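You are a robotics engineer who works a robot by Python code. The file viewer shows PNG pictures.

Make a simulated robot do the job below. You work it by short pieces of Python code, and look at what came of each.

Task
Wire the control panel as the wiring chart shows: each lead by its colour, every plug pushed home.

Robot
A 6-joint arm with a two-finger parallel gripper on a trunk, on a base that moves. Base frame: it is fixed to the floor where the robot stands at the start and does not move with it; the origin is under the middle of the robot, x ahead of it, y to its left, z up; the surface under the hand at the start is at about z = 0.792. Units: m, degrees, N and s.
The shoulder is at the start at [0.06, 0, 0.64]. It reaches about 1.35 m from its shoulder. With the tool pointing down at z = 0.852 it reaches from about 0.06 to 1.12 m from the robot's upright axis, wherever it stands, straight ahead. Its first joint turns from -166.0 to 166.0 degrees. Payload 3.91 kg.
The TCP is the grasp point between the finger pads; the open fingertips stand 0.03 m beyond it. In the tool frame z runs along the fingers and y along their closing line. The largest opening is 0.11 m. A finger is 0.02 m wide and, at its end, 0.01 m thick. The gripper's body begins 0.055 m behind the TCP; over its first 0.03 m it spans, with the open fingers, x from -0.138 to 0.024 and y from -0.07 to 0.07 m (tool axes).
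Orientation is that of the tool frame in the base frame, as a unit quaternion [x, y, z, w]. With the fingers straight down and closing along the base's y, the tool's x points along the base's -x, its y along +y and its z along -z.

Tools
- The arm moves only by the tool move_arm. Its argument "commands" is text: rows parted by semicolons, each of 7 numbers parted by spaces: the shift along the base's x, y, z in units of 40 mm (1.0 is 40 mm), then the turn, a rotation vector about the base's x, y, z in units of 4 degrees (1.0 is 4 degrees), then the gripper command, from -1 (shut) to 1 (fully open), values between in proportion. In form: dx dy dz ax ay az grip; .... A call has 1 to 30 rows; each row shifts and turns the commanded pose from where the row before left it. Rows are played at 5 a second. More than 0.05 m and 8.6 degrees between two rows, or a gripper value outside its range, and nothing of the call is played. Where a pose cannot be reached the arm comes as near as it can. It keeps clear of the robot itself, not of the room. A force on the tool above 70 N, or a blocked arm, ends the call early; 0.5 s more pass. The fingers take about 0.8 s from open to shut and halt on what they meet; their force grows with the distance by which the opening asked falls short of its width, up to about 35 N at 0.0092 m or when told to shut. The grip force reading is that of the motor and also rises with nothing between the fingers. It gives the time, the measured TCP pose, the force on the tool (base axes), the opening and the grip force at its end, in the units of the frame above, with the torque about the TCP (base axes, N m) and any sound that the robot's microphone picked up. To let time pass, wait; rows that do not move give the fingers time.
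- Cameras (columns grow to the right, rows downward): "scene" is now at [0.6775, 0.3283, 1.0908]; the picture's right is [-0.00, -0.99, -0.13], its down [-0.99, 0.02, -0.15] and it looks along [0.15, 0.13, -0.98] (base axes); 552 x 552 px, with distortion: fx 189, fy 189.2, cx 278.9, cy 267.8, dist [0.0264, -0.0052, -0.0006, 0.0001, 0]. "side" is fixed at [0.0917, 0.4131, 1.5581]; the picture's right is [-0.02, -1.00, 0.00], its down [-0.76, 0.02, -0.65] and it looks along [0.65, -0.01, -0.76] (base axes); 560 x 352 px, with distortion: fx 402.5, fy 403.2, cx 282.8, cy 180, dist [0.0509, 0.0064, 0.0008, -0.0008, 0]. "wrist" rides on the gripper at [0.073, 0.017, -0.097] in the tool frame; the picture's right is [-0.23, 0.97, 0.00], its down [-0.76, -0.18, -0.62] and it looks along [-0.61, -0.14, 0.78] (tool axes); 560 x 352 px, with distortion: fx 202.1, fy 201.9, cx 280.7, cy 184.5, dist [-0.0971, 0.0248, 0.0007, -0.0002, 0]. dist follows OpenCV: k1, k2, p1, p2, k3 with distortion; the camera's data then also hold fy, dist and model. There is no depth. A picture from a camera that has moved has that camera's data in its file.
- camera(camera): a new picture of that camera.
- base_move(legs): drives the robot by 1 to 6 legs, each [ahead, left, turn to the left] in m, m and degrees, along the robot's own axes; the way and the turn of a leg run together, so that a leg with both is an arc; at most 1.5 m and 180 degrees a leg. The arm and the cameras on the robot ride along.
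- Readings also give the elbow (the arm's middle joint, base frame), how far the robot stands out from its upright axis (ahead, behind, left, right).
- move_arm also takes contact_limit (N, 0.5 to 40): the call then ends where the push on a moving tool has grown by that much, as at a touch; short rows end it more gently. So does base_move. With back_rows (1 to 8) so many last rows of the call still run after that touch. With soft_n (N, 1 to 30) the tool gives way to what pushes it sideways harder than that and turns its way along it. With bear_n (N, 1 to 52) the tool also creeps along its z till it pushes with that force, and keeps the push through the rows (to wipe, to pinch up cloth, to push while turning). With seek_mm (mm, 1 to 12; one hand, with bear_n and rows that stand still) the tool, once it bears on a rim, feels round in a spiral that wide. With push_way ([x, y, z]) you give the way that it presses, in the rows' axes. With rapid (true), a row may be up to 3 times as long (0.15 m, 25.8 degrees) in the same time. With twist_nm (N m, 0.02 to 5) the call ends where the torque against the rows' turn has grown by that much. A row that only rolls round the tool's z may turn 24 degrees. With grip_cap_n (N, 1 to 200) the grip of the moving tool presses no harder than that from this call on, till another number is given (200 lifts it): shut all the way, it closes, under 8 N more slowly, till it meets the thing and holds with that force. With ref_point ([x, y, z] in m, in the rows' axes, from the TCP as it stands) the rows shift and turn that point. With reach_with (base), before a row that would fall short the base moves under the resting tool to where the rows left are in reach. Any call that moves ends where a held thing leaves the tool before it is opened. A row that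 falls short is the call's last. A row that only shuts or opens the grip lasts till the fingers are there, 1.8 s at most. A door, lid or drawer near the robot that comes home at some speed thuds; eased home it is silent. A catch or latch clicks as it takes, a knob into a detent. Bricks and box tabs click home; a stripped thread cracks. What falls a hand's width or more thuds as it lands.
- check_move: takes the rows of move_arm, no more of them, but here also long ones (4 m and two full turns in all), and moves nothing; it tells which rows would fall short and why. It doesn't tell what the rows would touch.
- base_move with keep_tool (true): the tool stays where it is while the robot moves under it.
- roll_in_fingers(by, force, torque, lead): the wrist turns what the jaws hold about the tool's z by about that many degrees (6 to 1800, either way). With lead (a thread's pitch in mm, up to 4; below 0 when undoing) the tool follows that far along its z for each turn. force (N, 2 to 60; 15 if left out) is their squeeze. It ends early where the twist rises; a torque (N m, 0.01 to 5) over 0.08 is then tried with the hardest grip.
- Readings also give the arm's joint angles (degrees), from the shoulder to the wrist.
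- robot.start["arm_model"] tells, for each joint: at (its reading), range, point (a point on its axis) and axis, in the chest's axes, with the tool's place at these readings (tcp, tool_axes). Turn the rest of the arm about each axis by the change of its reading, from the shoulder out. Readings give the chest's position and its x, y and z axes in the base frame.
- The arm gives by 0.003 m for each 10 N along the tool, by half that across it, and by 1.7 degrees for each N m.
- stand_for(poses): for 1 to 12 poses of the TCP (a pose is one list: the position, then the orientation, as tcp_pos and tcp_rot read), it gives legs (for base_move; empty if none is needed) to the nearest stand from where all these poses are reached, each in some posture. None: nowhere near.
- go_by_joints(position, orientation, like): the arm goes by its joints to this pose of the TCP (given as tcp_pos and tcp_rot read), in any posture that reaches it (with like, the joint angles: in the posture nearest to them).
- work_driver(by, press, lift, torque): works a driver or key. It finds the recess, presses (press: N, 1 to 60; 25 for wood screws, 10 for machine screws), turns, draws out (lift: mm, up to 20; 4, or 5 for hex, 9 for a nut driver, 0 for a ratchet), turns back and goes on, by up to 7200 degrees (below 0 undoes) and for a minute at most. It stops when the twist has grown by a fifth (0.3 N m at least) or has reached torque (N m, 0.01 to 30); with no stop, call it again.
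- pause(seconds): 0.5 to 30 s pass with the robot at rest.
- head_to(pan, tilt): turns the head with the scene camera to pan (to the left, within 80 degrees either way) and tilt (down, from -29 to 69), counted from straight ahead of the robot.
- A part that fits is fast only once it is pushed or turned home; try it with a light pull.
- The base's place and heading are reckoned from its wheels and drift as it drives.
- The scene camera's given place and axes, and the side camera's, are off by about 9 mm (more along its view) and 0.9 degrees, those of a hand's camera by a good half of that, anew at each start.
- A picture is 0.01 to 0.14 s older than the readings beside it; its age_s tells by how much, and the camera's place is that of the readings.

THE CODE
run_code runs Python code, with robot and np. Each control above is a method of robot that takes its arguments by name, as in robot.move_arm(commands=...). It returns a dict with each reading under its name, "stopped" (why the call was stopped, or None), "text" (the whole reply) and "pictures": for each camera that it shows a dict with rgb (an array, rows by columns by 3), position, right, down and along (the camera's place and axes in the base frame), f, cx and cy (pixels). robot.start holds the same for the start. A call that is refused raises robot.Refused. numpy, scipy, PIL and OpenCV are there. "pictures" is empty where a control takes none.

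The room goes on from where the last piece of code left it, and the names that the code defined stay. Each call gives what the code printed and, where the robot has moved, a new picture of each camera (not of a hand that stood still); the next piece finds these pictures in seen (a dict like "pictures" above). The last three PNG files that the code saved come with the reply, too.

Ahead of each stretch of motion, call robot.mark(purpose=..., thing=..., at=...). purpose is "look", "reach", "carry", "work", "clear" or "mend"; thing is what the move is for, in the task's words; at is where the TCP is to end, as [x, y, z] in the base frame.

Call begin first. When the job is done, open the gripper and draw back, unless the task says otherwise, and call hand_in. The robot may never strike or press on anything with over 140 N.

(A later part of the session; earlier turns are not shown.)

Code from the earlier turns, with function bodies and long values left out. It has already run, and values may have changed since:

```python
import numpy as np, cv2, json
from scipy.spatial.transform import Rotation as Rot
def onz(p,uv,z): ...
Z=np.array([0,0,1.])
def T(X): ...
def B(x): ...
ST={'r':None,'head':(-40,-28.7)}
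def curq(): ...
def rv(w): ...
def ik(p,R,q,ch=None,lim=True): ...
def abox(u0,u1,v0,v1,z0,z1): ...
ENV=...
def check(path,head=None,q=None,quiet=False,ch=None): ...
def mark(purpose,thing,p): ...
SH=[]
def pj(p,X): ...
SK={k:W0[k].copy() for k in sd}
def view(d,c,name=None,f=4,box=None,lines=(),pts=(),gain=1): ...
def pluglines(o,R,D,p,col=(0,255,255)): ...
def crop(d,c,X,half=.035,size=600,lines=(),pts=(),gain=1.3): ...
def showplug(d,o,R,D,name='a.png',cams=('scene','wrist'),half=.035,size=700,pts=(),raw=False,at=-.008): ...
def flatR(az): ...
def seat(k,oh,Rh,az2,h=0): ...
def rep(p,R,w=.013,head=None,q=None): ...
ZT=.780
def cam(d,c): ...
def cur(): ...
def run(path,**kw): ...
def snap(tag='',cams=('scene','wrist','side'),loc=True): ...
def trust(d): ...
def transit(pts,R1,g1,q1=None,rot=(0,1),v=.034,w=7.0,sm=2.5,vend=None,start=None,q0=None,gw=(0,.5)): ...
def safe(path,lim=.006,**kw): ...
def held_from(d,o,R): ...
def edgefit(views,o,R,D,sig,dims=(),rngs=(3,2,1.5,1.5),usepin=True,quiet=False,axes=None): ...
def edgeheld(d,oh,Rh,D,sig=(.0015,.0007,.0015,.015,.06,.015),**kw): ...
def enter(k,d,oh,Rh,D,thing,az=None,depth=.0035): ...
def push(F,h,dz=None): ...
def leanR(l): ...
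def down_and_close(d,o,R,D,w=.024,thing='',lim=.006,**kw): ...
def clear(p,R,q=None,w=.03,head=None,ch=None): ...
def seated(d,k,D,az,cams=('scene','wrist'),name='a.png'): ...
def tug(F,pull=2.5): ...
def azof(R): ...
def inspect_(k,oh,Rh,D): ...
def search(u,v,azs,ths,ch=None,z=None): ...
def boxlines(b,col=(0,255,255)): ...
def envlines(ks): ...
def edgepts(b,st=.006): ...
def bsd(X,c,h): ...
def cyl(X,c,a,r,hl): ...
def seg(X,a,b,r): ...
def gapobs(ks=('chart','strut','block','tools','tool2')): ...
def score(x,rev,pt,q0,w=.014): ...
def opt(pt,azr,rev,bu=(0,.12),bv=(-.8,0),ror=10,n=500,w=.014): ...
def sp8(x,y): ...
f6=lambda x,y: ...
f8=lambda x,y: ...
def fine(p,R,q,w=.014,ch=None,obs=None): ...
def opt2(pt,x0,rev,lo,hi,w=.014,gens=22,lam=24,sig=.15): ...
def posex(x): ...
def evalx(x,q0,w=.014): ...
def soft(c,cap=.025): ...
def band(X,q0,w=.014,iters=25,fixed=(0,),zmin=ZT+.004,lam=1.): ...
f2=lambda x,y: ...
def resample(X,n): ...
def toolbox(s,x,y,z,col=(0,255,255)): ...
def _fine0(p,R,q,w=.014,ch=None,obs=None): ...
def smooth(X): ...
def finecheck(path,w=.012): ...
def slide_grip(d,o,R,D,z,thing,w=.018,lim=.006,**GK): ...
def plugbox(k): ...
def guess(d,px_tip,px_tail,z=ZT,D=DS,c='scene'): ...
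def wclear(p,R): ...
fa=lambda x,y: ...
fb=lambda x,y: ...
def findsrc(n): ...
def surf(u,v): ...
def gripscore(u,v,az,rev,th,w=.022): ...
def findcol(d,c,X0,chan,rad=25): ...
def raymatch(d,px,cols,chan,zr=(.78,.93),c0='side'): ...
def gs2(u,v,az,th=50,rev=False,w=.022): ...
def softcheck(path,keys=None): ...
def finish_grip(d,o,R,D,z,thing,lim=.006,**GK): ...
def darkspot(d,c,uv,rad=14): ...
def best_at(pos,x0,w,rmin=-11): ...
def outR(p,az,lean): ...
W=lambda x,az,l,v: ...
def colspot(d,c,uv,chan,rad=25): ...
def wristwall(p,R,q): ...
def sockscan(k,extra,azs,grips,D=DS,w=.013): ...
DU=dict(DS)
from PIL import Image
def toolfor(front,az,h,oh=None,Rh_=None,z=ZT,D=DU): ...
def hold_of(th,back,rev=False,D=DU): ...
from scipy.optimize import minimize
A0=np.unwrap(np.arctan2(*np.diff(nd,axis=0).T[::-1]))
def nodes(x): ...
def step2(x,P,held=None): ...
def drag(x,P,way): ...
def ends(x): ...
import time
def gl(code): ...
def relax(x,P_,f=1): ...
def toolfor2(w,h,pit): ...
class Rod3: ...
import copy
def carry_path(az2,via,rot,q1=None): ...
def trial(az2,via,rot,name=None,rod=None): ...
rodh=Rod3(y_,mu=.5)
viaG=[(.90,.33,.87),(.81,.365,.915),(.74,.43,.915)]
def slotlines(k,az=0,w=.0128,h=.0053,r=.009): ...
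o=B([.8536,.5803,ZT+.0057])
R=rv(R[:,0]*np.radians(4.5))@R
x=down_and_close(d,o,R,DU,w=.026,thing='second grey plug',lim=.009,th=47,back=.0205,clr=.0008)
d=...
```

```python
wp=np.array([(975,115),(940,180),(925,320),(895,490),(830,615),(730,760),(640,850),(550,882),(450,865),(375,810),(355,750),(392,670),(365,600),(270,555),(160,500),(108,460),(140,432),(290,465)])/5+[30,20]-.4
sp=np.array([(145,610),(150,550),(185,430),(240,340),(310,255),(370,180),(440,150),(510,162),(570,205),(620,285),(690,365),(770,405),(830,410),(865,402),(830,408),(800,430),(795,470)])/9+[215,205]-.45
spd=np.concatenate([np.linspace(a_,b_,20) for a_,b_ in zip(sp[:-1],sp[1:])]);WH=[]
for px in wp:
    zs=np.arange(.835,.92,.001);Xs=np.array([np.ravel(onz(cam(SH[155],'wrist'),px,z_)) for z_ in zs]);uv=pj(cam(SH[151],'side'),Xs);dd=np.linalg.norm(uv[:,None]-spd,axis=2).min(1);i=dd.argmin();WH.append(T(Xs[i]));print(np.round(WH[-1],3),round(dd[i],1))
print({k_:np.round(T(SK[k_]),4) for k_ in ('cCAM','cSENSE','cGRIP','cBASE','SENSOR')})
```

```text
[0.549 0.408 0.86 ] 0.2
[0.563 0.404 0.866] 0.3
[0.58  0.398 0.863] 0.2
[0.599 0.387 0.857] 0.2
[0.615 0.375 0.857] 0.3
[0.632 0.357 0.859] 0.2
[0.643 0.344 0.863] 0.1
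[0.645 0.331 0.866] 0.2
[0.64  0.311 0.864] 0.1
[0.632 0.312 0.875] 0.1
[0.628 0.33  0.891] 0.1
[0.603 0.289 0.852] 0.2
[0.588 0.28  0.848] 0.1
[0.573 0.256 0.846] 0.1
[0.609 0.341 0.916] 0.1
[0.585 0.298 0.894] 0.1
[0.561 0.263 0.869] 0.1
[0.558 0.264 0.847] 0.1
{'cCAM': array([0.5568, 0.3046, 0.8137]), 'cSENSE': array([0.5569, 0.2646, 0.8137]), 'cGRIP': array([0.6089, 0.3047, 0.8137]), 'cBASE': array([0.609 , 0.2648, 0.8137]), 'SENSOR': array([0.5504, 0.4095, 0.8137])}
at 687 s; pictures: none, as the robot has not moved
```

```python
WHc=np.array([[.55,.409,.85],[.552,.407,.863],[.563,.404,.866],[.58,.398,.863],[.599,.387,.858],[.615,.375,.857],[.632,.357,.859],[.643,.344,.863],[.645,.328,.865],[.638,.308,.864],[.62,.295,.862],[.60,.286,.86],[.585,.276,.862],[.568,.258,.868],[.558,.262,.866],[.557,.2646,.85]])
WHd=np.concatenate([np.linspace(a_,b_,3)[:-1] for a_,b_ in zip(WHc[:-1],WHc[1:])])
class Rod4(Rod3):
    def step(s,p0,R1,hand=None,it=150):
        X0=s.pts(s.R.as_matrix())[2];Rb=s.R;K=s.EI/s.ds;kc=150.;gp,gR=s.goal;gR=Rot.from_matrix(gR)
        def f(y,out=False):
            w=np.r_[[[0,0,0]],y.reshape(-1,3)];R=Rot.from_rotvec(w)*Rb;Rm=R.as_matrix();nd,r,X=s.pts(Rm)
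            e=(s.R0.inv()*R[:-1].inv()*R[1:]).as_rotvec();E=.5*K*(e**2).sum();tq=K*np.einsum('nij,nj->ni',Rm[1:],e);g=np.zeros((s.n,3));g[1:]+=tq;g[:-1]-=tq
            E+=(s.wt*(X[:,2]-ZT)).sum();Gp=np.zeros_like(X);Gp[:,2]=s.wt;m=np.arange(len(X))<s.nc
            D_,n_=s.bx(X,s.C,s.H);pe=np.maximum(s.rad[:,None]-D_,0)*m[:,None];E+=.5*kc*(pe**2).sum();Fc=kc*(pe[...,None]*n_).sum(1);Gp-=Fc
            q=X[:,None]-WHd;l=np.linalg.norm(q,axis=2);pe=np.maximum(.009-l,0)*m[:,None];E+=.5*30*(pe**2).sum();Gp-=30*((pe/l)[...,None]*q).sum(1)
            if hand is not None:
                hp,hR,HC,HH=hand;D_,n_=s.bx((X-hp)@hR,HC,HH);pe=np.maximum(s.rad[:,None]+.002-D_,0);pe[s.nc-1:]=0;E+=.5*kc*(pe**2).sum();Gp-=kc*(pe[...,None]*n_).sum(1)@hR.T
                if out:s.touch=np.nonzero(pe.max(0)>0)[0];s.gap=(D_[:s.nc-2]-.0025).min(0)
            if out:s.R=R;s.Nf=.3*s.Nf+.7*np.maximum(Fc[:,2],0);s.pull=200*np.linalg.norm(nd[-1]-gp);return
            dn=(X-X0)[:,:2];l=np.sqrt((dn**2).sum(1)+4e-4**2);E+=(s.mu*s.Nf*l).sum();Gp[:,:2]+=(s.mu*s.Nf/l)[:,None]*dn
            dd=X-X0;E+=.5*.25*(dd**2).sum();Gp+=.25*dd
            Gs=np.zeros((s.n,3));np.add.at(Gs,s.seg,Gp);np.add.at(g,s.seg,np.cross(r,Gp))
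            dp=nd[-1]-gp;E+=100*(dp**2).sum();Gs[-1]+=200*dp;g[-1]+=np.cross(s.L[-1]*Rm[-1][:,0],200*dp);e=(gR.inv()*R[-1]).as_rotvec();E+=.25*(e**2).sum();g[-1]+=.5*Rm[-1]@e
            S=np.cumsum(Gs[::-1],0)[::-1];g[:-1]+=np.cross(s.L[:-1,None]*Rm[:-1,:,0],S[1:]);g=g-.5*np.cross(w,g)+np.cross(w,np.cross(w,g))/6
            return E*1e3,g[1:].ravel()*1e3
        so=minimize(f,np.zeros(3*(s.n-1)),jac=True,method='L-BFGS-B',options=dict(maxiter=it,maxcor=30,ftol=1e-11));f(so.x,True)
    def go(s,path,oh,Rh,held=True,log=None):
        TB=np.array([T(e) for e in np.eye(3)]).T
        HC=np.array([[0,.0145,-.0125],[0,-.0145,-.0125],[0,0,-.085],[0,0,-.17],[.075,.018,-.108],[-.105,-.024,-.08]]);HH=np.array([[.01,.0055,.0425],[.01,.0055,.0425],[.024,.061,.03],[.04,.04,.06],[.022,.018,.018],[.035,.02,.035]])
        a=path[0]
        for b in path[1:]:
            w=Rot.from_matrix(b[1]@a[1].T).as_rotvec();n=max(1,int(np.ceil(max(np.linalg.norm(b[0]-a[0])/.008,np.linalg.norm(w)/.1))))
            for k in range(1,n+1):
                p=TB@(a[0]+(b[0]-a[0])*k/n);R=TB@rv(w*k/n)@a[1]
                if held:s.goal=(p+R@oh,R@Rh*[1,s.flip,s.flip])
                s.step(None,None,(p,R,HC,HH))
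            a=b
            if log is not None:log.append((s.pts(s.R.as_matrix())[0],s.touch.copy(),s.gap.copy(),s.pull))
# state after the first carry
pathG=path1=None
rd=copy.deepcopy(rodh);oh1=np.array([-.0070,0,.0415]);Rh1=leanR(49.5);d1=SH[154];ps1,Rs1=seat('CAMERA',oh1,Rh1,0);pe1=ps1+.023*Z
pathG=transit([d1['p']+.03*Z]+[B(x_) for x_ in viaG]+[pe1+.015*Z,pe1],Rs1,-1,rot=(.2,.97),v=[.018,.028,.028,.028,.024,.014],start=(d1['p'],d1['R']),q0=np.array([-41,47,54,-45,98,113.]))
rd.follow([(d1['p'],d1['R'])]+pathG+[(ps1,Rs1)],oh1,Rh1);rd.rest(4);print(rd.say())
rd.__class__=Rod4;rd.flip=-1
rd.boxes=rd.boxes+[ENV[k_] for k_ in('ctrl','PcGRIP','PSENSOR','PcSENSE')];rd.C=np.array([b_[0] for b_ in rd.boxes]);rd.H=np.array([b_[2] for b_ in rd.boxes])
oh=np.array([-.008,-.0004,.0422]);Rh=leanR(43.5);trust(d)
rd.go([cur(),cur()]*3,oh,Rh);print(rd.say())
view(SH[157],'side','t1.png',7,(130,170,260,290),lines=[([B(x_) for x_ in rd.pts(rd.R.as_matrix())[0]],(255,255,0))],gain=1.3);
```

```text
p2 front [0.867 0.554 0.788] az 15 pitch 2 up -0.78 | top z 0.866
p2 front [0.854 0.579 0.783] az 24 pitch -2 up -1.00 | top z 0.866
at 687 s; pictures: t1.png
```

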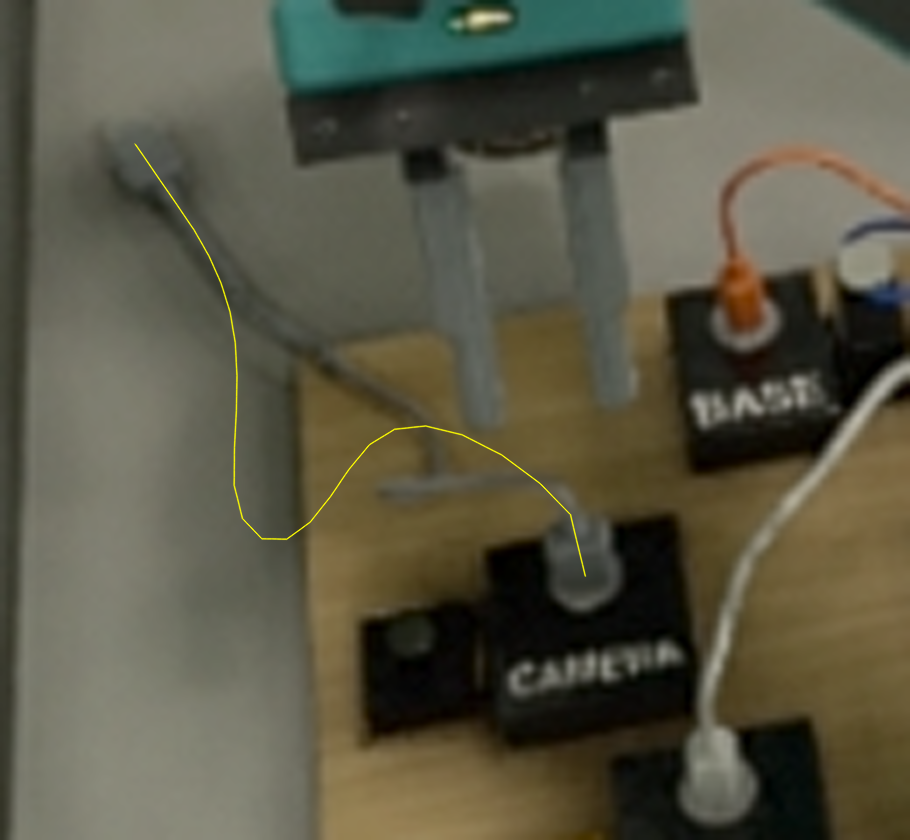

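```python
RD={-1:rd};lines=[]
for sg,col in ((1,(255,0,0)),(-1,(0,255,255))):
    r2=copy.deepcopy(rd);gp,gR=r2.goal
    for a_ in np.linspace(0,np.pi,25)[1:]:
        r2.goal=(gp,gR@rv(np.array([sg*a_,0,0])));r2.step(None,None)
    for _ in range(6):r2.step(None,None)
    r2.flip=1;RD[sg*180]=r2;lines.append(([B(x_) for x_ in r2.pts(r2.R.as_matrix())[0]],col))
view(SH[157],'side','t1.png',7,(130,170,260,290),lines=lines,gain=1.3);view(SH[157],'scene','t2.png',2,(0,0,400,400),lines=[(l_[:15],c_) for l_,c_ in lines],gain=1.3);
```

```text
at 687 s; pictures: t1.png, t2.png
```

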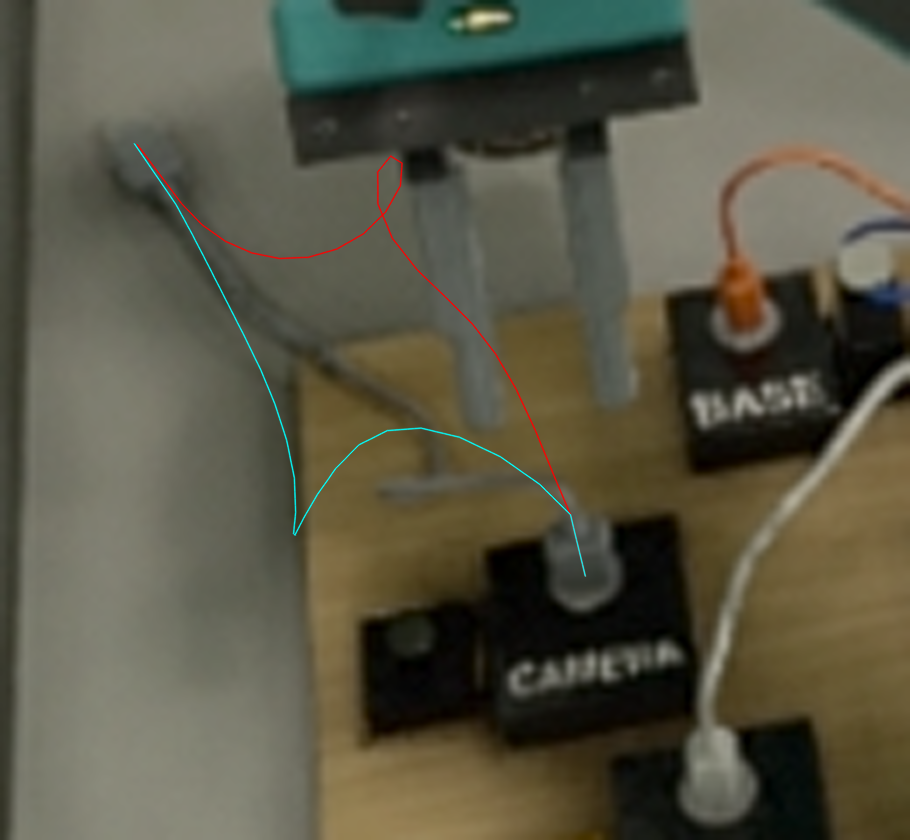

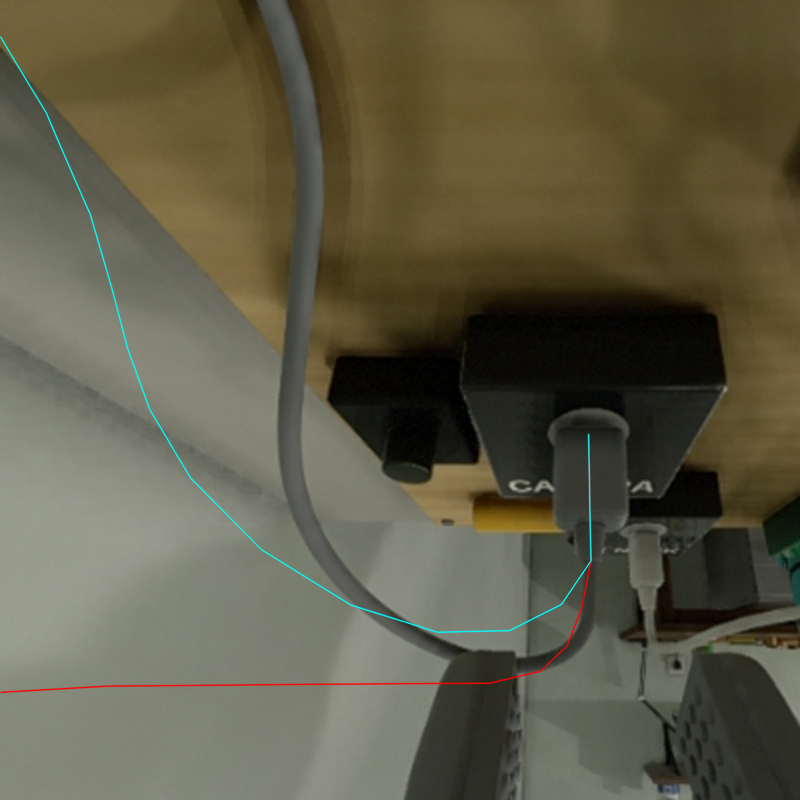

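```python
r0=copy.deepcopy(RD[-180]);r0.R0=Rot.from_rotvec(np.outer(np.diff(A0)*.35,[0,0,1]))
for _ in range(10):r0.step(None,None)
RD[0]=r0
def carry2(via,rot,vs=None):
    p0,R0=cur();ps,Rs=seat('cCAM',oh,Rh,180);pe=ps+(DU['Lp']+.014)*Z
    pts=[p0+B([-.003,-.006,.025])]+[B(x) for x in via]+[pe+.02*Z,pe]
    return transit(pts,Rs,-1,rot=rot,v=vs or [.018]+[.028]*len(via)+[.02,.014],w=7.5),ps,Rs
def trial2(via,rot,name,keys=(-1,-180,0),vs=None):
    path,ps,Rs=carry2(via,rot,vs);check(path);ims=[]
    for k_ in keys:
        rod=copy.deepcopy(RD[k_]);log=[];rod.go([cur()+(-1,)]+path+[(ps,Rs,-1)],oh,Rh,log=log)
        tch={}
        for i,l in enumerate(log):
            for j in l[1]:tch.setdefault(['f+','f-','body','flange','wcam','head'][j],[]).append(i)
        print('  ',k_,'touch',{a_:(b_[0],b_[-1]) for a_,b_ in tch.items()},'end gap',np.round(log[-1][2]*1000),'max pull %.2f'%max(l[3] for l in log))
        im=np.full((420,900,3),255,'u1');f1=lambda X:np.c_[(.63-X[:,1])*1000,(.88-X[:,0])*1000].astype('i4');f2=lambda X:np.c_[450+(.63-X[:,1])*1000,(1.08-X[:,2])*1300].astype('i4')
        for c_,_,h_ in rod.boxes[:8]+rod.boxes[11:]:
            for ff in(f1,f2):a_,b_=ff(np.array([c_-h_,c_+h_]));cv2.rectangle(im,tuple(map(int,a_)),tuple(map(int,b_)),(120,120,120),1)
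        for ff in(f1,f2):cv2.polylines(im,[ff(WHc)],False,(170,170,170),2)
        for i,l in enumerate(log):
            if i%3 and i<len(log)-1:continue
            t_=i/len(log);col=(int(255*t_),0,int(255*(1-t_))) if i<len(log)-1 else (0,160,0)
            for ff in(f1,f2):cv2.polylines(im,[ff(l[0])],False,col,1 if i<len(log)-1 else 2,cv2.LINE_AA);cv2.line(im,tuple(map(int,ff(l[0])[-2])),tuple(map(int,ff(l[0])[-1])),col,3)
        ims.append(im)
    Image.fromarray(np.vstack(ims)).save(name)
t0=time.time()
print('near side');trial2([(.76,.53,.92),(.65,.48,.97),(.56,.42,.97),(.53,.33,.95)],(.25,.85),'s1.png')
print(time.time()-t0)
```

```text
near side
40 rows; ikerr 0.0000 q end [-56.  -9. 128. -55.  38. -98.] max dq [1. 1. 2. 2. 1. 6.] | J5 [26. 45.]
  clear: {'fing': '4 table@0', 'body': '17 wallL@0', 'wcam': '35 board@0', 'head': '16 wallL@0'}
   -1 touch {} end gap [ 34.  24.  67. 121. 103. 119.] max pull 0.92
   -180 touch {} end gap [30. 18. 36. 95. 90. 97.] max pull 0.94
   0 touch {} end gap [ 25.  17.  22.  68.  71. 107.] max pull 0.84
37.45699739456177
at 687 s; pictures: s1.png
```

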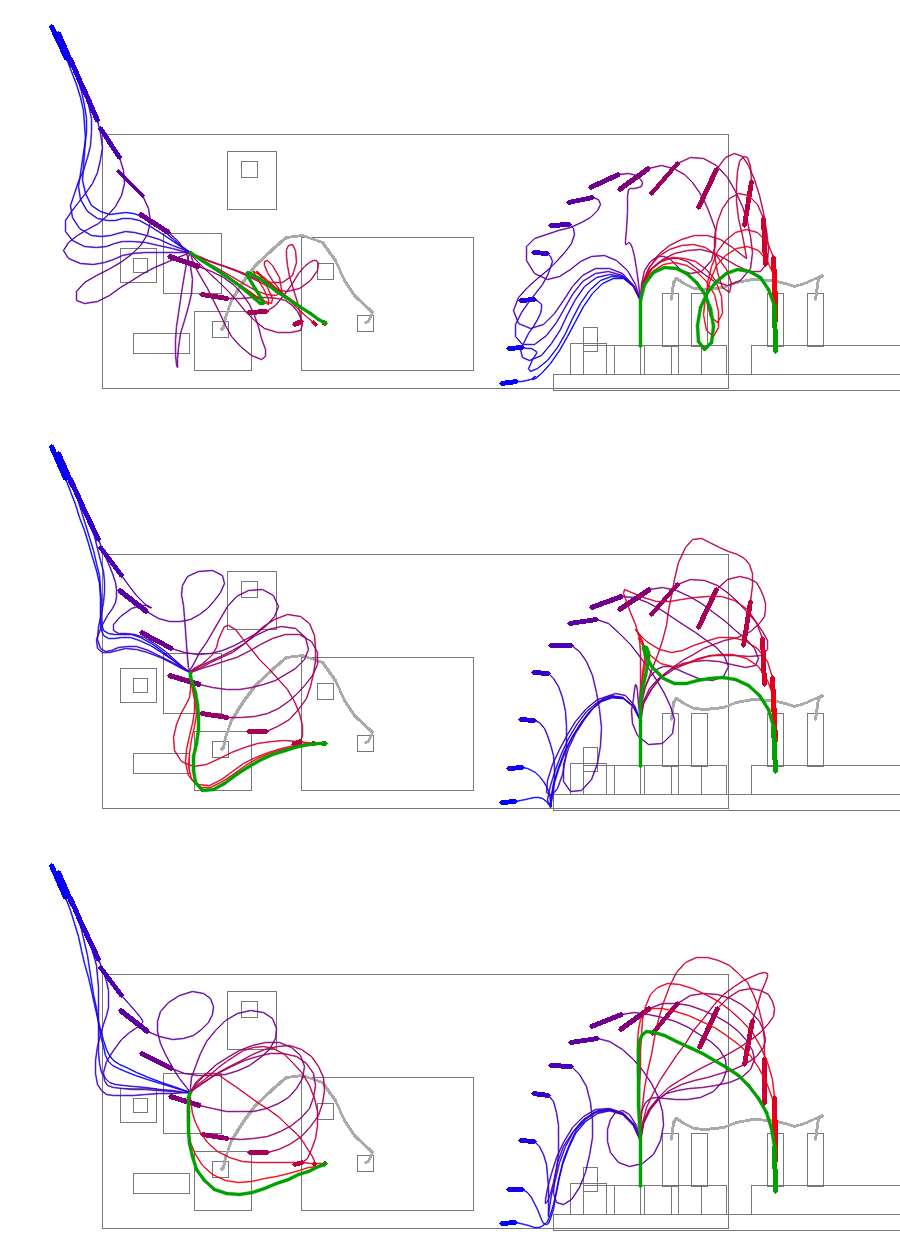

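```python
t0=time.time()
print('direct');trial2([(.76,.52,.92),(.65,.43,.98),(.55,.33,.96)],(.25,.85),'s2.png')
print(time.time()-t0)
```

```text
direct
40 rows; ikerr 0.0000 q end [-56.  -9. 128. -55.  38. -98.] max dq [0. 1. 2. 3. 1. 6.] | J5 [26. 43.]
  clear: {'fing': '4 table@0', 'body': '17 wallL@0', 'wcam': '35 board@0', 'head': '16 wallL@0'}
   -1 touch {} end gap [ 34.  24.  67. 121. 103. 119.] max pull 0.94
   -180 touch {} end gap [30. 18. 36. 95. 90. 97.] max pull 0.96
   0 touch {} end gap [ 25.  17.  22.  67.  71. 107.] max pull 0.84
32.97515559196472
at 687 s; pictures: s2.png
```

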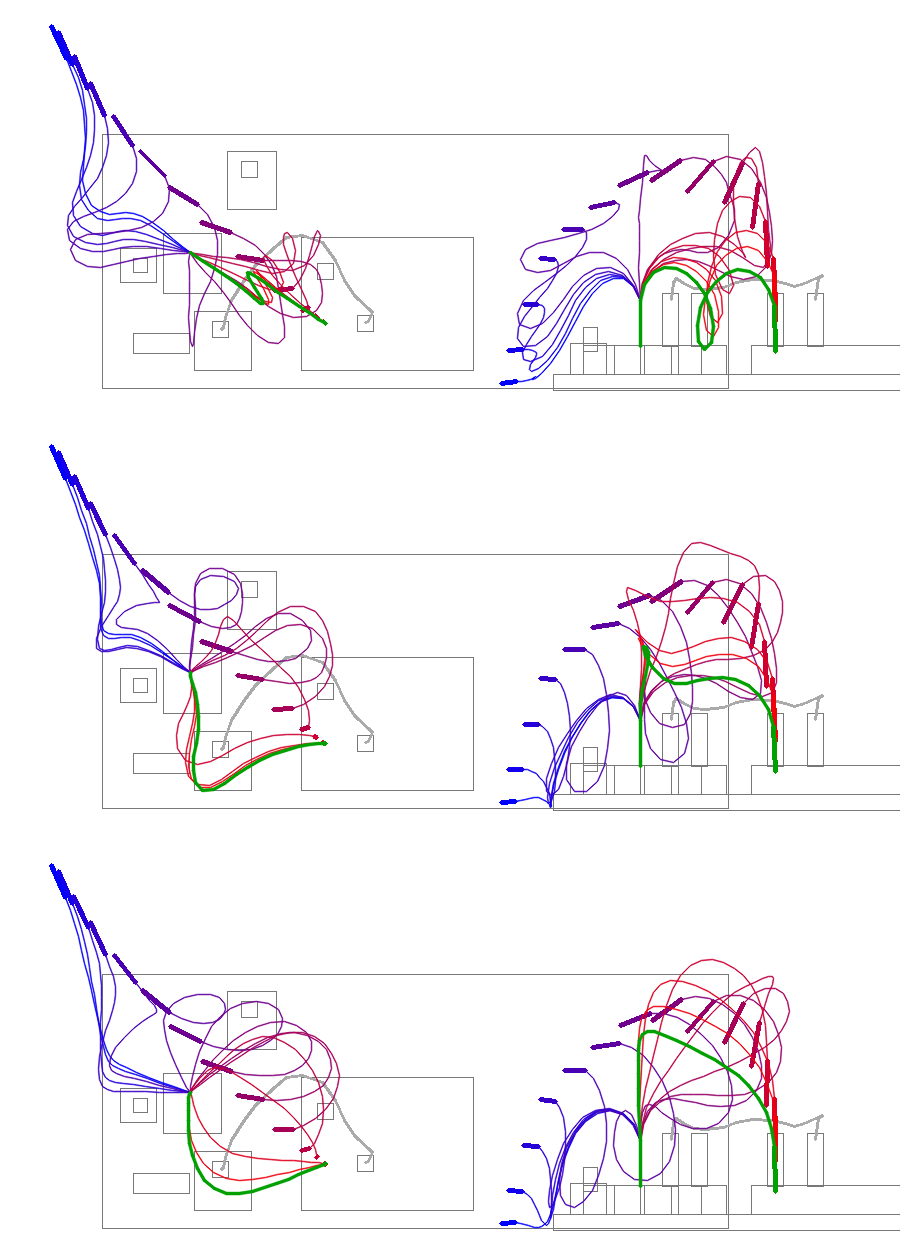

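```python
trust(d);p0,R0=cur();ps,Rs=seat('cCAM',oh,Rh,180);pe=ps+(DU['Lp']+.014)*Z
pts=[p0+B([-.003,-.006,.025])]+[B(x_) for x_ in [(.76,.51,.92),(.65,.43,.98),(.545,.32,.96)]]+[pe+.025*Z,pe]
path=transit(pts,Rs,-1,rot=(.17,.86),v=[.018,.03,.03,.03,.02,.012],w=8.)
ENV['warch']=abox(.545,.65,.25,.415,.85,.872);q=curq()
for i,(p_,R_,g_) in enumerate(path):
    q,e=ik(p_,R_,q);cl=clear(p_,R_,q,.017);tp=T(p_+R_@(oh+Rh[:,0]*DU['Lp']))
    if i%2==0 or i>len(path)-8:print(i,np.round(tp,3),{k_:(round(x_*1000),n_) for k_,(x_,n_) in cl.items() if x_<.04})
del ENV['warch']
print(safe(path,.012))
```

```text
0 [0.862 0.582 0.788] {'fing': (5, 'table'), 'body': (17, 'wallL'), 'wcam': (35, 'board'), 'head': (16, 'wallL')}
2 [0.858 0.577 0.807] {'fing': (23, 'table'), 'body': (22, 'wallL'), 'head': (22, 'wallL')}
4 [0.841 0.563 0.835] {'body': (36, 'wallL'), 'head': (36, 'wallL')}
6 [0.819 0.546 0.864] {}
8 [0.794 0.53  0.891] {}
10 [0.763 0.51  0.907] {}
12 [0.73  0.489 0.922] {}
14 [0.698 0.466 0.936] {}
16 [0.667 0.44  0.941] {}
18 [0.637 0.409 0.933] {}
20 [0.608 0.376 0.926] {}
22 [0.58  0.343 0.918] {}
24 [0.566 0.323 0.9  ] {'fing': (39, 'warch')}
26 [0.561 0.312 0.874] {'fing': (17, 'warch')}
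27 [0.559 0.307 0.862] {'fing': (6, 'warch')}
28 [0.557 0.305 0.851] {'fing': (-2, 'warch')}
29 [0.557 0.305 0.842] {'fing': (-2, 'warch')}
30 [0.557 0.305 0.834] {'fing': (-7, 'warch')}
31 [0.557 0.305 0.83 ] {'fing': (-10, 'warch')}
32 [0.557 0.305 0.828] {'fing': (-9, 'warch')}
33 rows; ikerr 0.0000 q end [-56.  -9. 128. -55.  38. -98.] max dq [0. 2. 2. 3. 2. 7.] | J5 [26. 43.]
  clear: {'fing': '5 table@0', 'body': '17 wallL@0', 'wcam': '35 board@0', 'head': '16 wallL@0'}
True
at 687 s; pictures: scene, wrist, side
```

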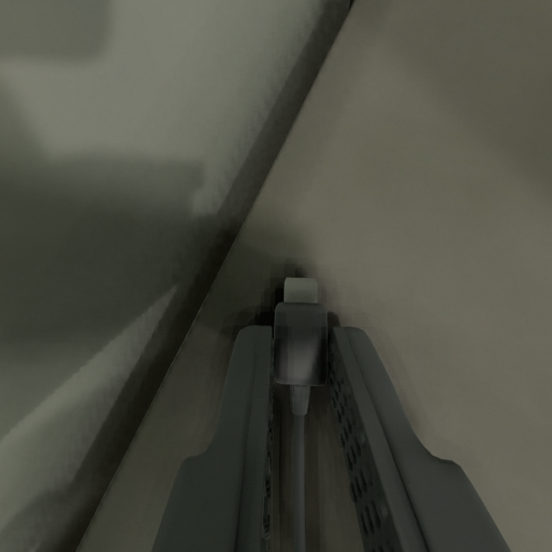

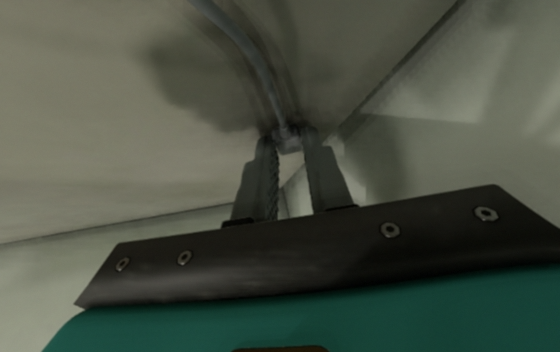

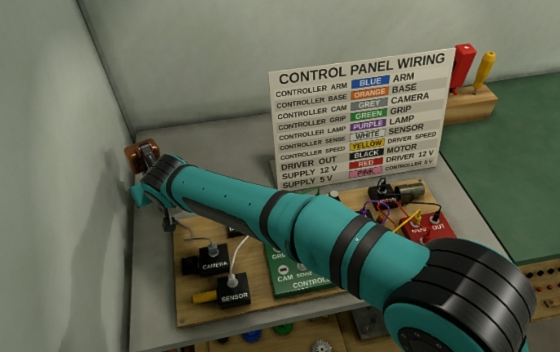

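```python
mark('carry','second grey plug',pe)
r=run(path[:27])
if not r['stopped'] and np.linalg.norm(r['force'] if 'force' in r else [0])<5:
    r=run(path[27:]+[path[-1]])
d,o2,R2=inspect_('cCAM',oh,Rh,DU);print(d['t'])
```

```text
t 693.0 tcpT [0.5378 0.3108 0.9179] F(T) [0.1 0.2 0. ] tq [-0.03, -0.03, 0.02] w 0.0171 gf 35.5 stop: None
t 694.5 tcpT [0.5331 0.3052 0.8719] F(T) [-0.4 -0.3 -0.1] tq [0.04, 0.01, -0.02] w 0.0171 gf 34.9 stop: None
snap 160 above cCAM
 t [-0.57 -1.65  1.29 -0.18] n 198 res 0.28
 rings 1 + 0 bad 0 shift [-0.2  0.1 -0.7  0.   0.1  0. ] res 0.2
 est-cmd (table) mm [ 0.7  0.5 -0.2] deg [-0.05 -0.06 -0.32]
 edge fit: moved mm [ 0.4 -0.4 -1.2] deg [-0.   0.6 -1.8] +- [0.1 0.1 0.3] [0.8 1.  0.2] {'scene': 165, 'wrist': 21} res 0.15 {}
 in hand [-7.5 -0.8 43.3] lean 44.1 side -1.8 roll -0.0 tip [-14.   -1.1  49.6]
tip-socket [ 1.985   0.9758 13.3754] prior tip [-14.5  -0.4  48.4]
[-0.0013 -0.0013  0.001 ]
at 694 s; pictures: scene, wrist, side, a.png
```

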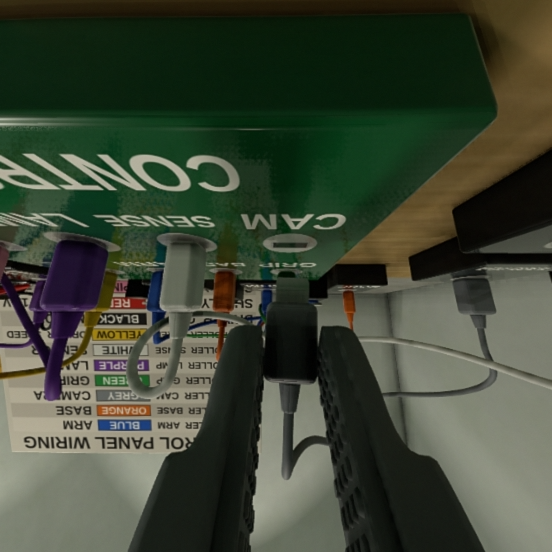

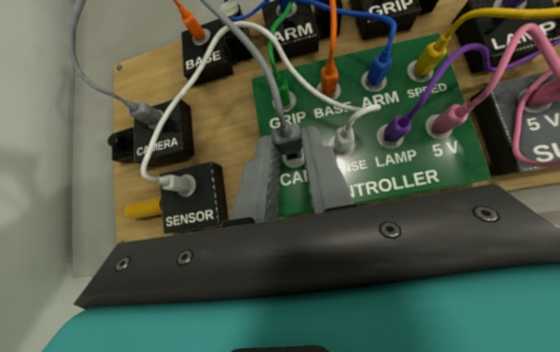

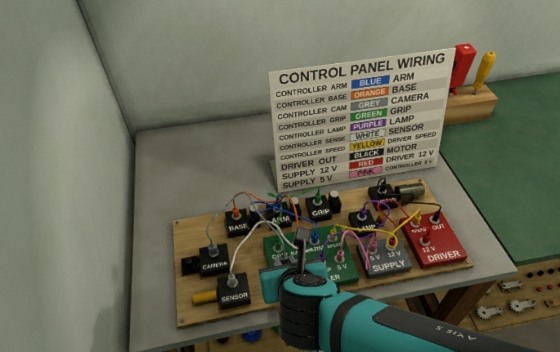

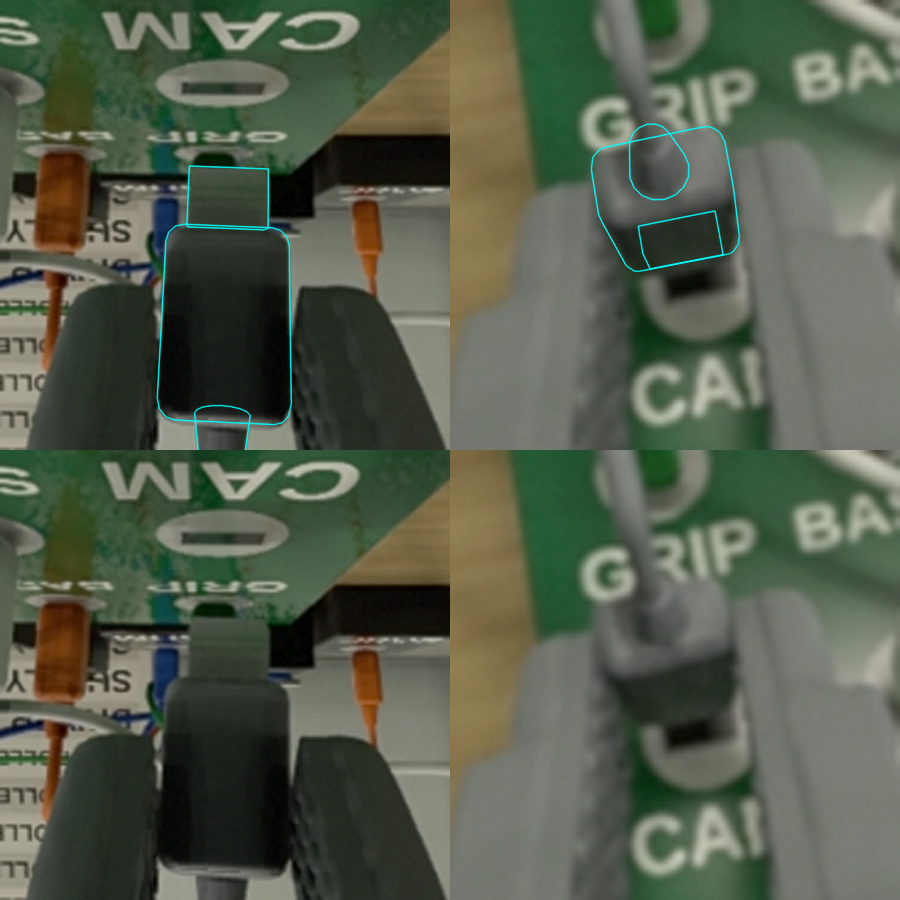

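```python
a=crop(d,'scene',SK['cCAM'],.016,600,slotlines('cCAM'));b=crop(d,'wrist',SK['cCAM'],.018,600,slotlines('cCAM'));Image.fromarray(np.hstack([a,b])).save('t1.png')
cands=[]
for l_,tip in ((44.,(-.014,-.0011,.0496)),(43.,(-.0147,-.001,.0486))):
    R_=leanR(l_);R_=rv(R_[:,2]*np.radians(-1.4)*np.sign(np.cross(R_[:,2],R_[:,0])[1]))@R_;o_=np.array(tip)-R_[:,0]*DU['Lp'];cands.append((o_,R_));print(np.degrees(R_[1,0]))
ims=[crop(d,'wrist',d['p']+d['R']@(o_-.012*R_[:,0]),.018,600,pluglines(d['p']+d['R']@o_,d['R']@R_,DU,cam(d,'wrist'))) for o_,R_ in cands];Image.fromarray(np.hstack(ims)).save('t2.png')
for dd in (SH[159],SH[160]):
    for o_,R_ in cands:edgeheld(dd,o_,R_,DU,rngs=(1.5,1.5,1.5))
```

```text
-1.399860692458762
-1.399860692458762
 edge fit: moved mm [-0.4  0.1  1.1] deg [-0.6 -1.7  0.2] +- [0.  0.1 0.2] [0.7 0.8 0.2] {'scene': 179, 'wrist': 20} res 0.15 {}
 in hand [-8.  -0.8 42.3] lean 42.3 side -1.2 roll 0.6 tip [-14.7  -1.   48.4]
 edge fit: moved mm [-0.2  0.   0.1] deg [-0.7 -0.9  0.2] +- [0.  0.1 0.2] [0.7 0.8 0.2] {'scene': 180, 'wrist': 20} res 0.15 {}
 in hand [-8.1 -0.8 42.3] lean 42.1 side -1.2 roll 0.7 tip [-14.7  -1.   48.3]
 edge fit: moved mm [ 0.4 -0.1 -1.3] deg [-0.4  2.7 -0.7] +- [0.1 0.1 0.2] [0.7 0.8 0.2] {'scene': 167, 'wrist': 22} res 0.15 {}
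 in hand [-6.9 -1.  44.5] lean 46.7 side -2.1 roll 0.3 tip [-13.1  -1.3  51.1]
 edge fit: moved mm [ 0.3 -0.1 -1.8] deg [-0.1  2.6 -0.6] +- [0.1 0.1 0.2] [0.8 0.8 0.2] {'scene': 165, 'wrist': 20} res 0.15 {}
 in hand [-7.2 -0.9 44. ] lean 45.7 side -2.0 roll 0.1 tip [-13.5  -1.2  50.4]
at 694 s; pictures: t1.png, t2.png
```

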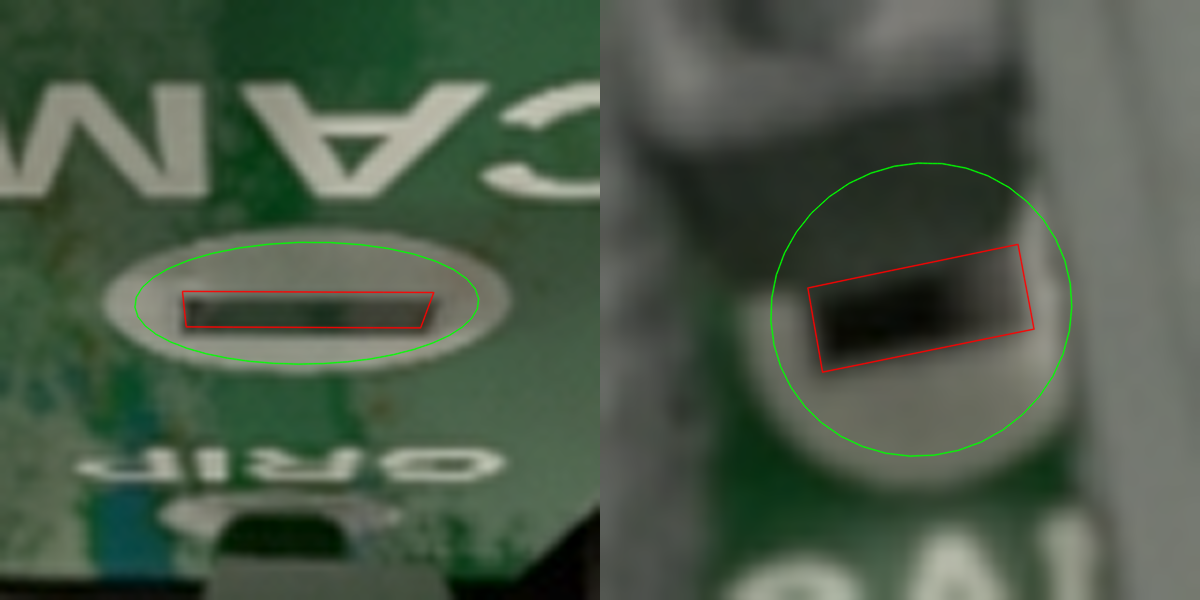

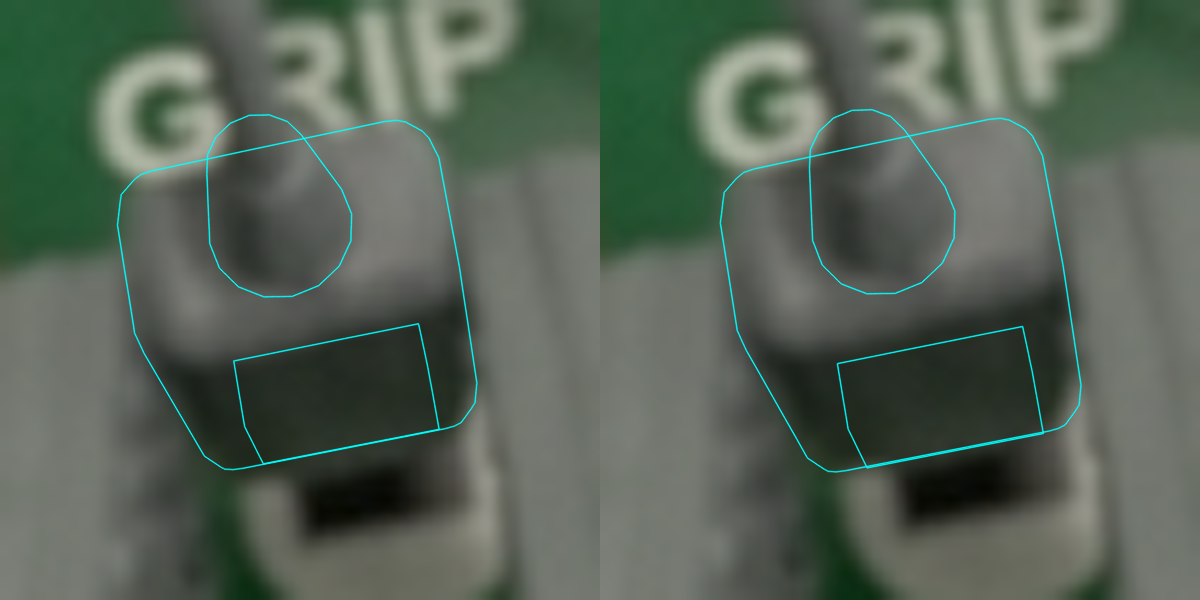

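```python
R_=leanR(43);Rh=rv(R_[:,2]*np.radians(-1.5)*np.sign(np.cross(R_[:,2],R_[:,0])[1]))@R_;oh=np.array([-.0146,-.0011,.0486])-Rh[:,0]*DU['Lp']
ps,Rs=seat('cCAM',oh,Rh,180);rep(ps,Rs,.023)
F,h,sn=enter('cCAM',d,oh,Rh,DU,'second grey plug',180)
if F[2]<7.5 and np.linalg.norm(F[:2])<7:
    F,h,s2=push(F,h);sn|=s2
    for i in range(3):
        if sn and F[2]>9 or F[2]>22 or np.linalg.norm(F[:2])>9:break
        F,h,s2=push(F,h,.002);sn|=s2
    if sn:F=tug(F,3.5)
ST['F']=F;print(sn,F)
d=snap('cCAM in');o3,R3=seated(d,'cCAM',DU,180);showplug(d,o3,R3,DU,size=450,raw=True,at=-.008)
```

```text
q [-56.  -8. 129. -59.  38. -94.] err 0.0000 {'fing': '6 ctrl', 'head': '41 table'}
shift [ -1.2  -0.  -22.8]
t 696.2 tcpT [0.5315 0.3042 0.8554] F(T) [1.1 1.3 4.2] tq [0.11, -0.13, 0.06] w 0.0171 gf 35.4 stop: None
    mean force: [0.75, 1.92, 4.49]
   F [1.1 1.7 4.5] front h 6.9 []
t 697.9 tcpT [0.531  0.3043 0.8491] F(T) [ 1.2  1.2 10.3] tq [0.1, -0.32, -0.02] w 0.0167 gf 35.1 stop: None
    mean force: [0.83, 1.36, 10.19]
    heard: snap
   F [ 1.1  1.2 10.2] front h 0.8 ['heard: snap']
t 699.0 tcpT [0.5313 0.3044 0.8494] F(T) [0.9 1.4 1.4] tq [0.09, -0.11, 0.02] w 0.0167 gf 35.2 stop: None
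    mean force: [0.46, 1.4, 1.32]
   pull [0.7 1.3 1.3] rose 0.3 []
True [0.7254 1.2827 1.32  ]
snap 161 cCAM in
 t [-0.54 -1.65  1.27  0.01] n 198 res 0.24
 no rings
 est-cmd (table) mm [ 0.1 -0.9  1.3] deg [-0.13 -0.11  0.23]
 edge fit: moved mm [ 0.1  0.3 -0.7] deg [-0.8 -2.  -0.2] +- [0.  0.1 0.2] [0.9 0.7 0.3] {'scene': 108, 'wrist': 20} res 0.22 {}
cCAM front face over the socket, mm [ 0.7 -0.3 -0.1]
at 699 s; pictures: scene, wrist, side, a.png
```

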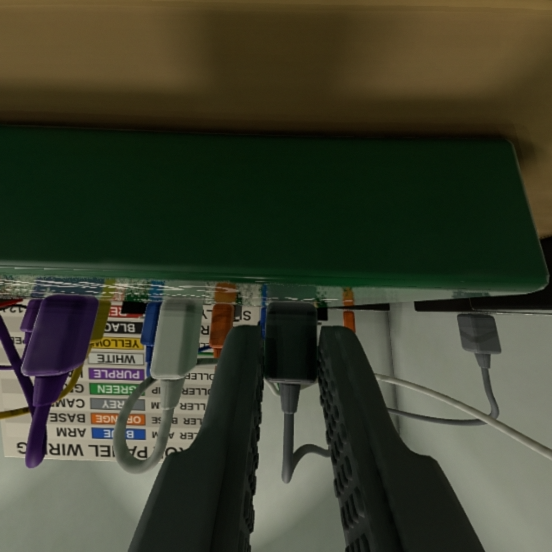

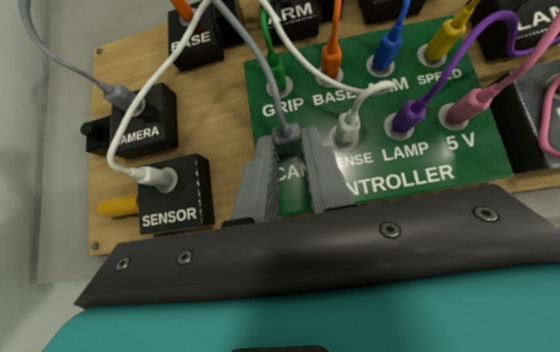

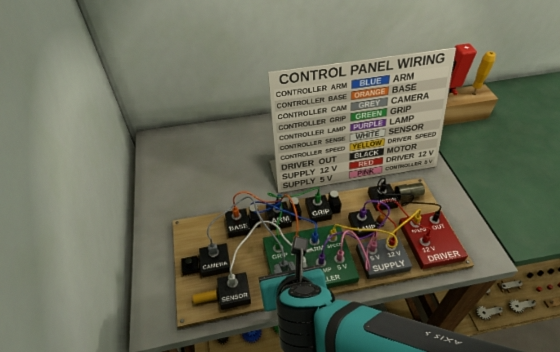

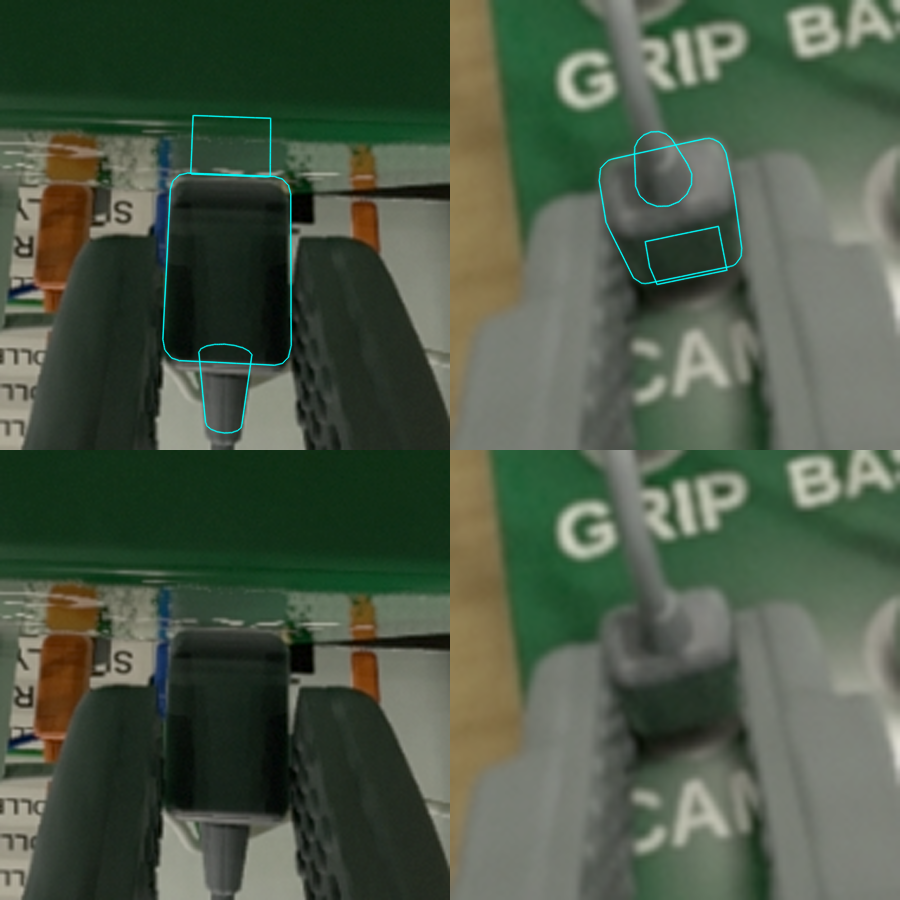

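```python
F=tug(ST['F'],3.5);ST['F']=F
if F[2]>-1.2:F=tug(F,3.);ST['F']=F
d=snap('cCAM pulled');o3,R3=seated(d,'cCAM',DU,180)
view(d,'scene','t1.png',6,(130,260,350,430),gain=1.5);
```

```text
t 699.9 tcpT [0.5315 0.3046 0.8495] F(T) [ 0.1 -1.2 -1.1] tq [-0.04, -0.03, -0.07] w 0.0167 gf 35.3 stop: None
    mean force: [0.55, -1.04, -1.28]
   pull [ 0.3 -1.1 -1.3] rose 0.1 []
snap 162 cCAM pulled
 t [-0.55 -1.66  1.26  0.01] n 198 res 0.26
 no rings
 est-cmd (table) mm [ 0.1 -0.3 -0.2] deg [-0.28  0.1   0.06]
 edge fit: moved mm [ 0.4 -0.2 -0.7] deg [-0.8 -2.1  0.1] +- [0.  0.1 0.2] [0.9 0.7 0.2] {'scene': 108, 'wrist': 19} res 0.20 {}
cCAM front face over the socket, mm [ 0.7  0.2 -0.4]
at 700 s; pictures: scene, wrist, side, t1.png
```

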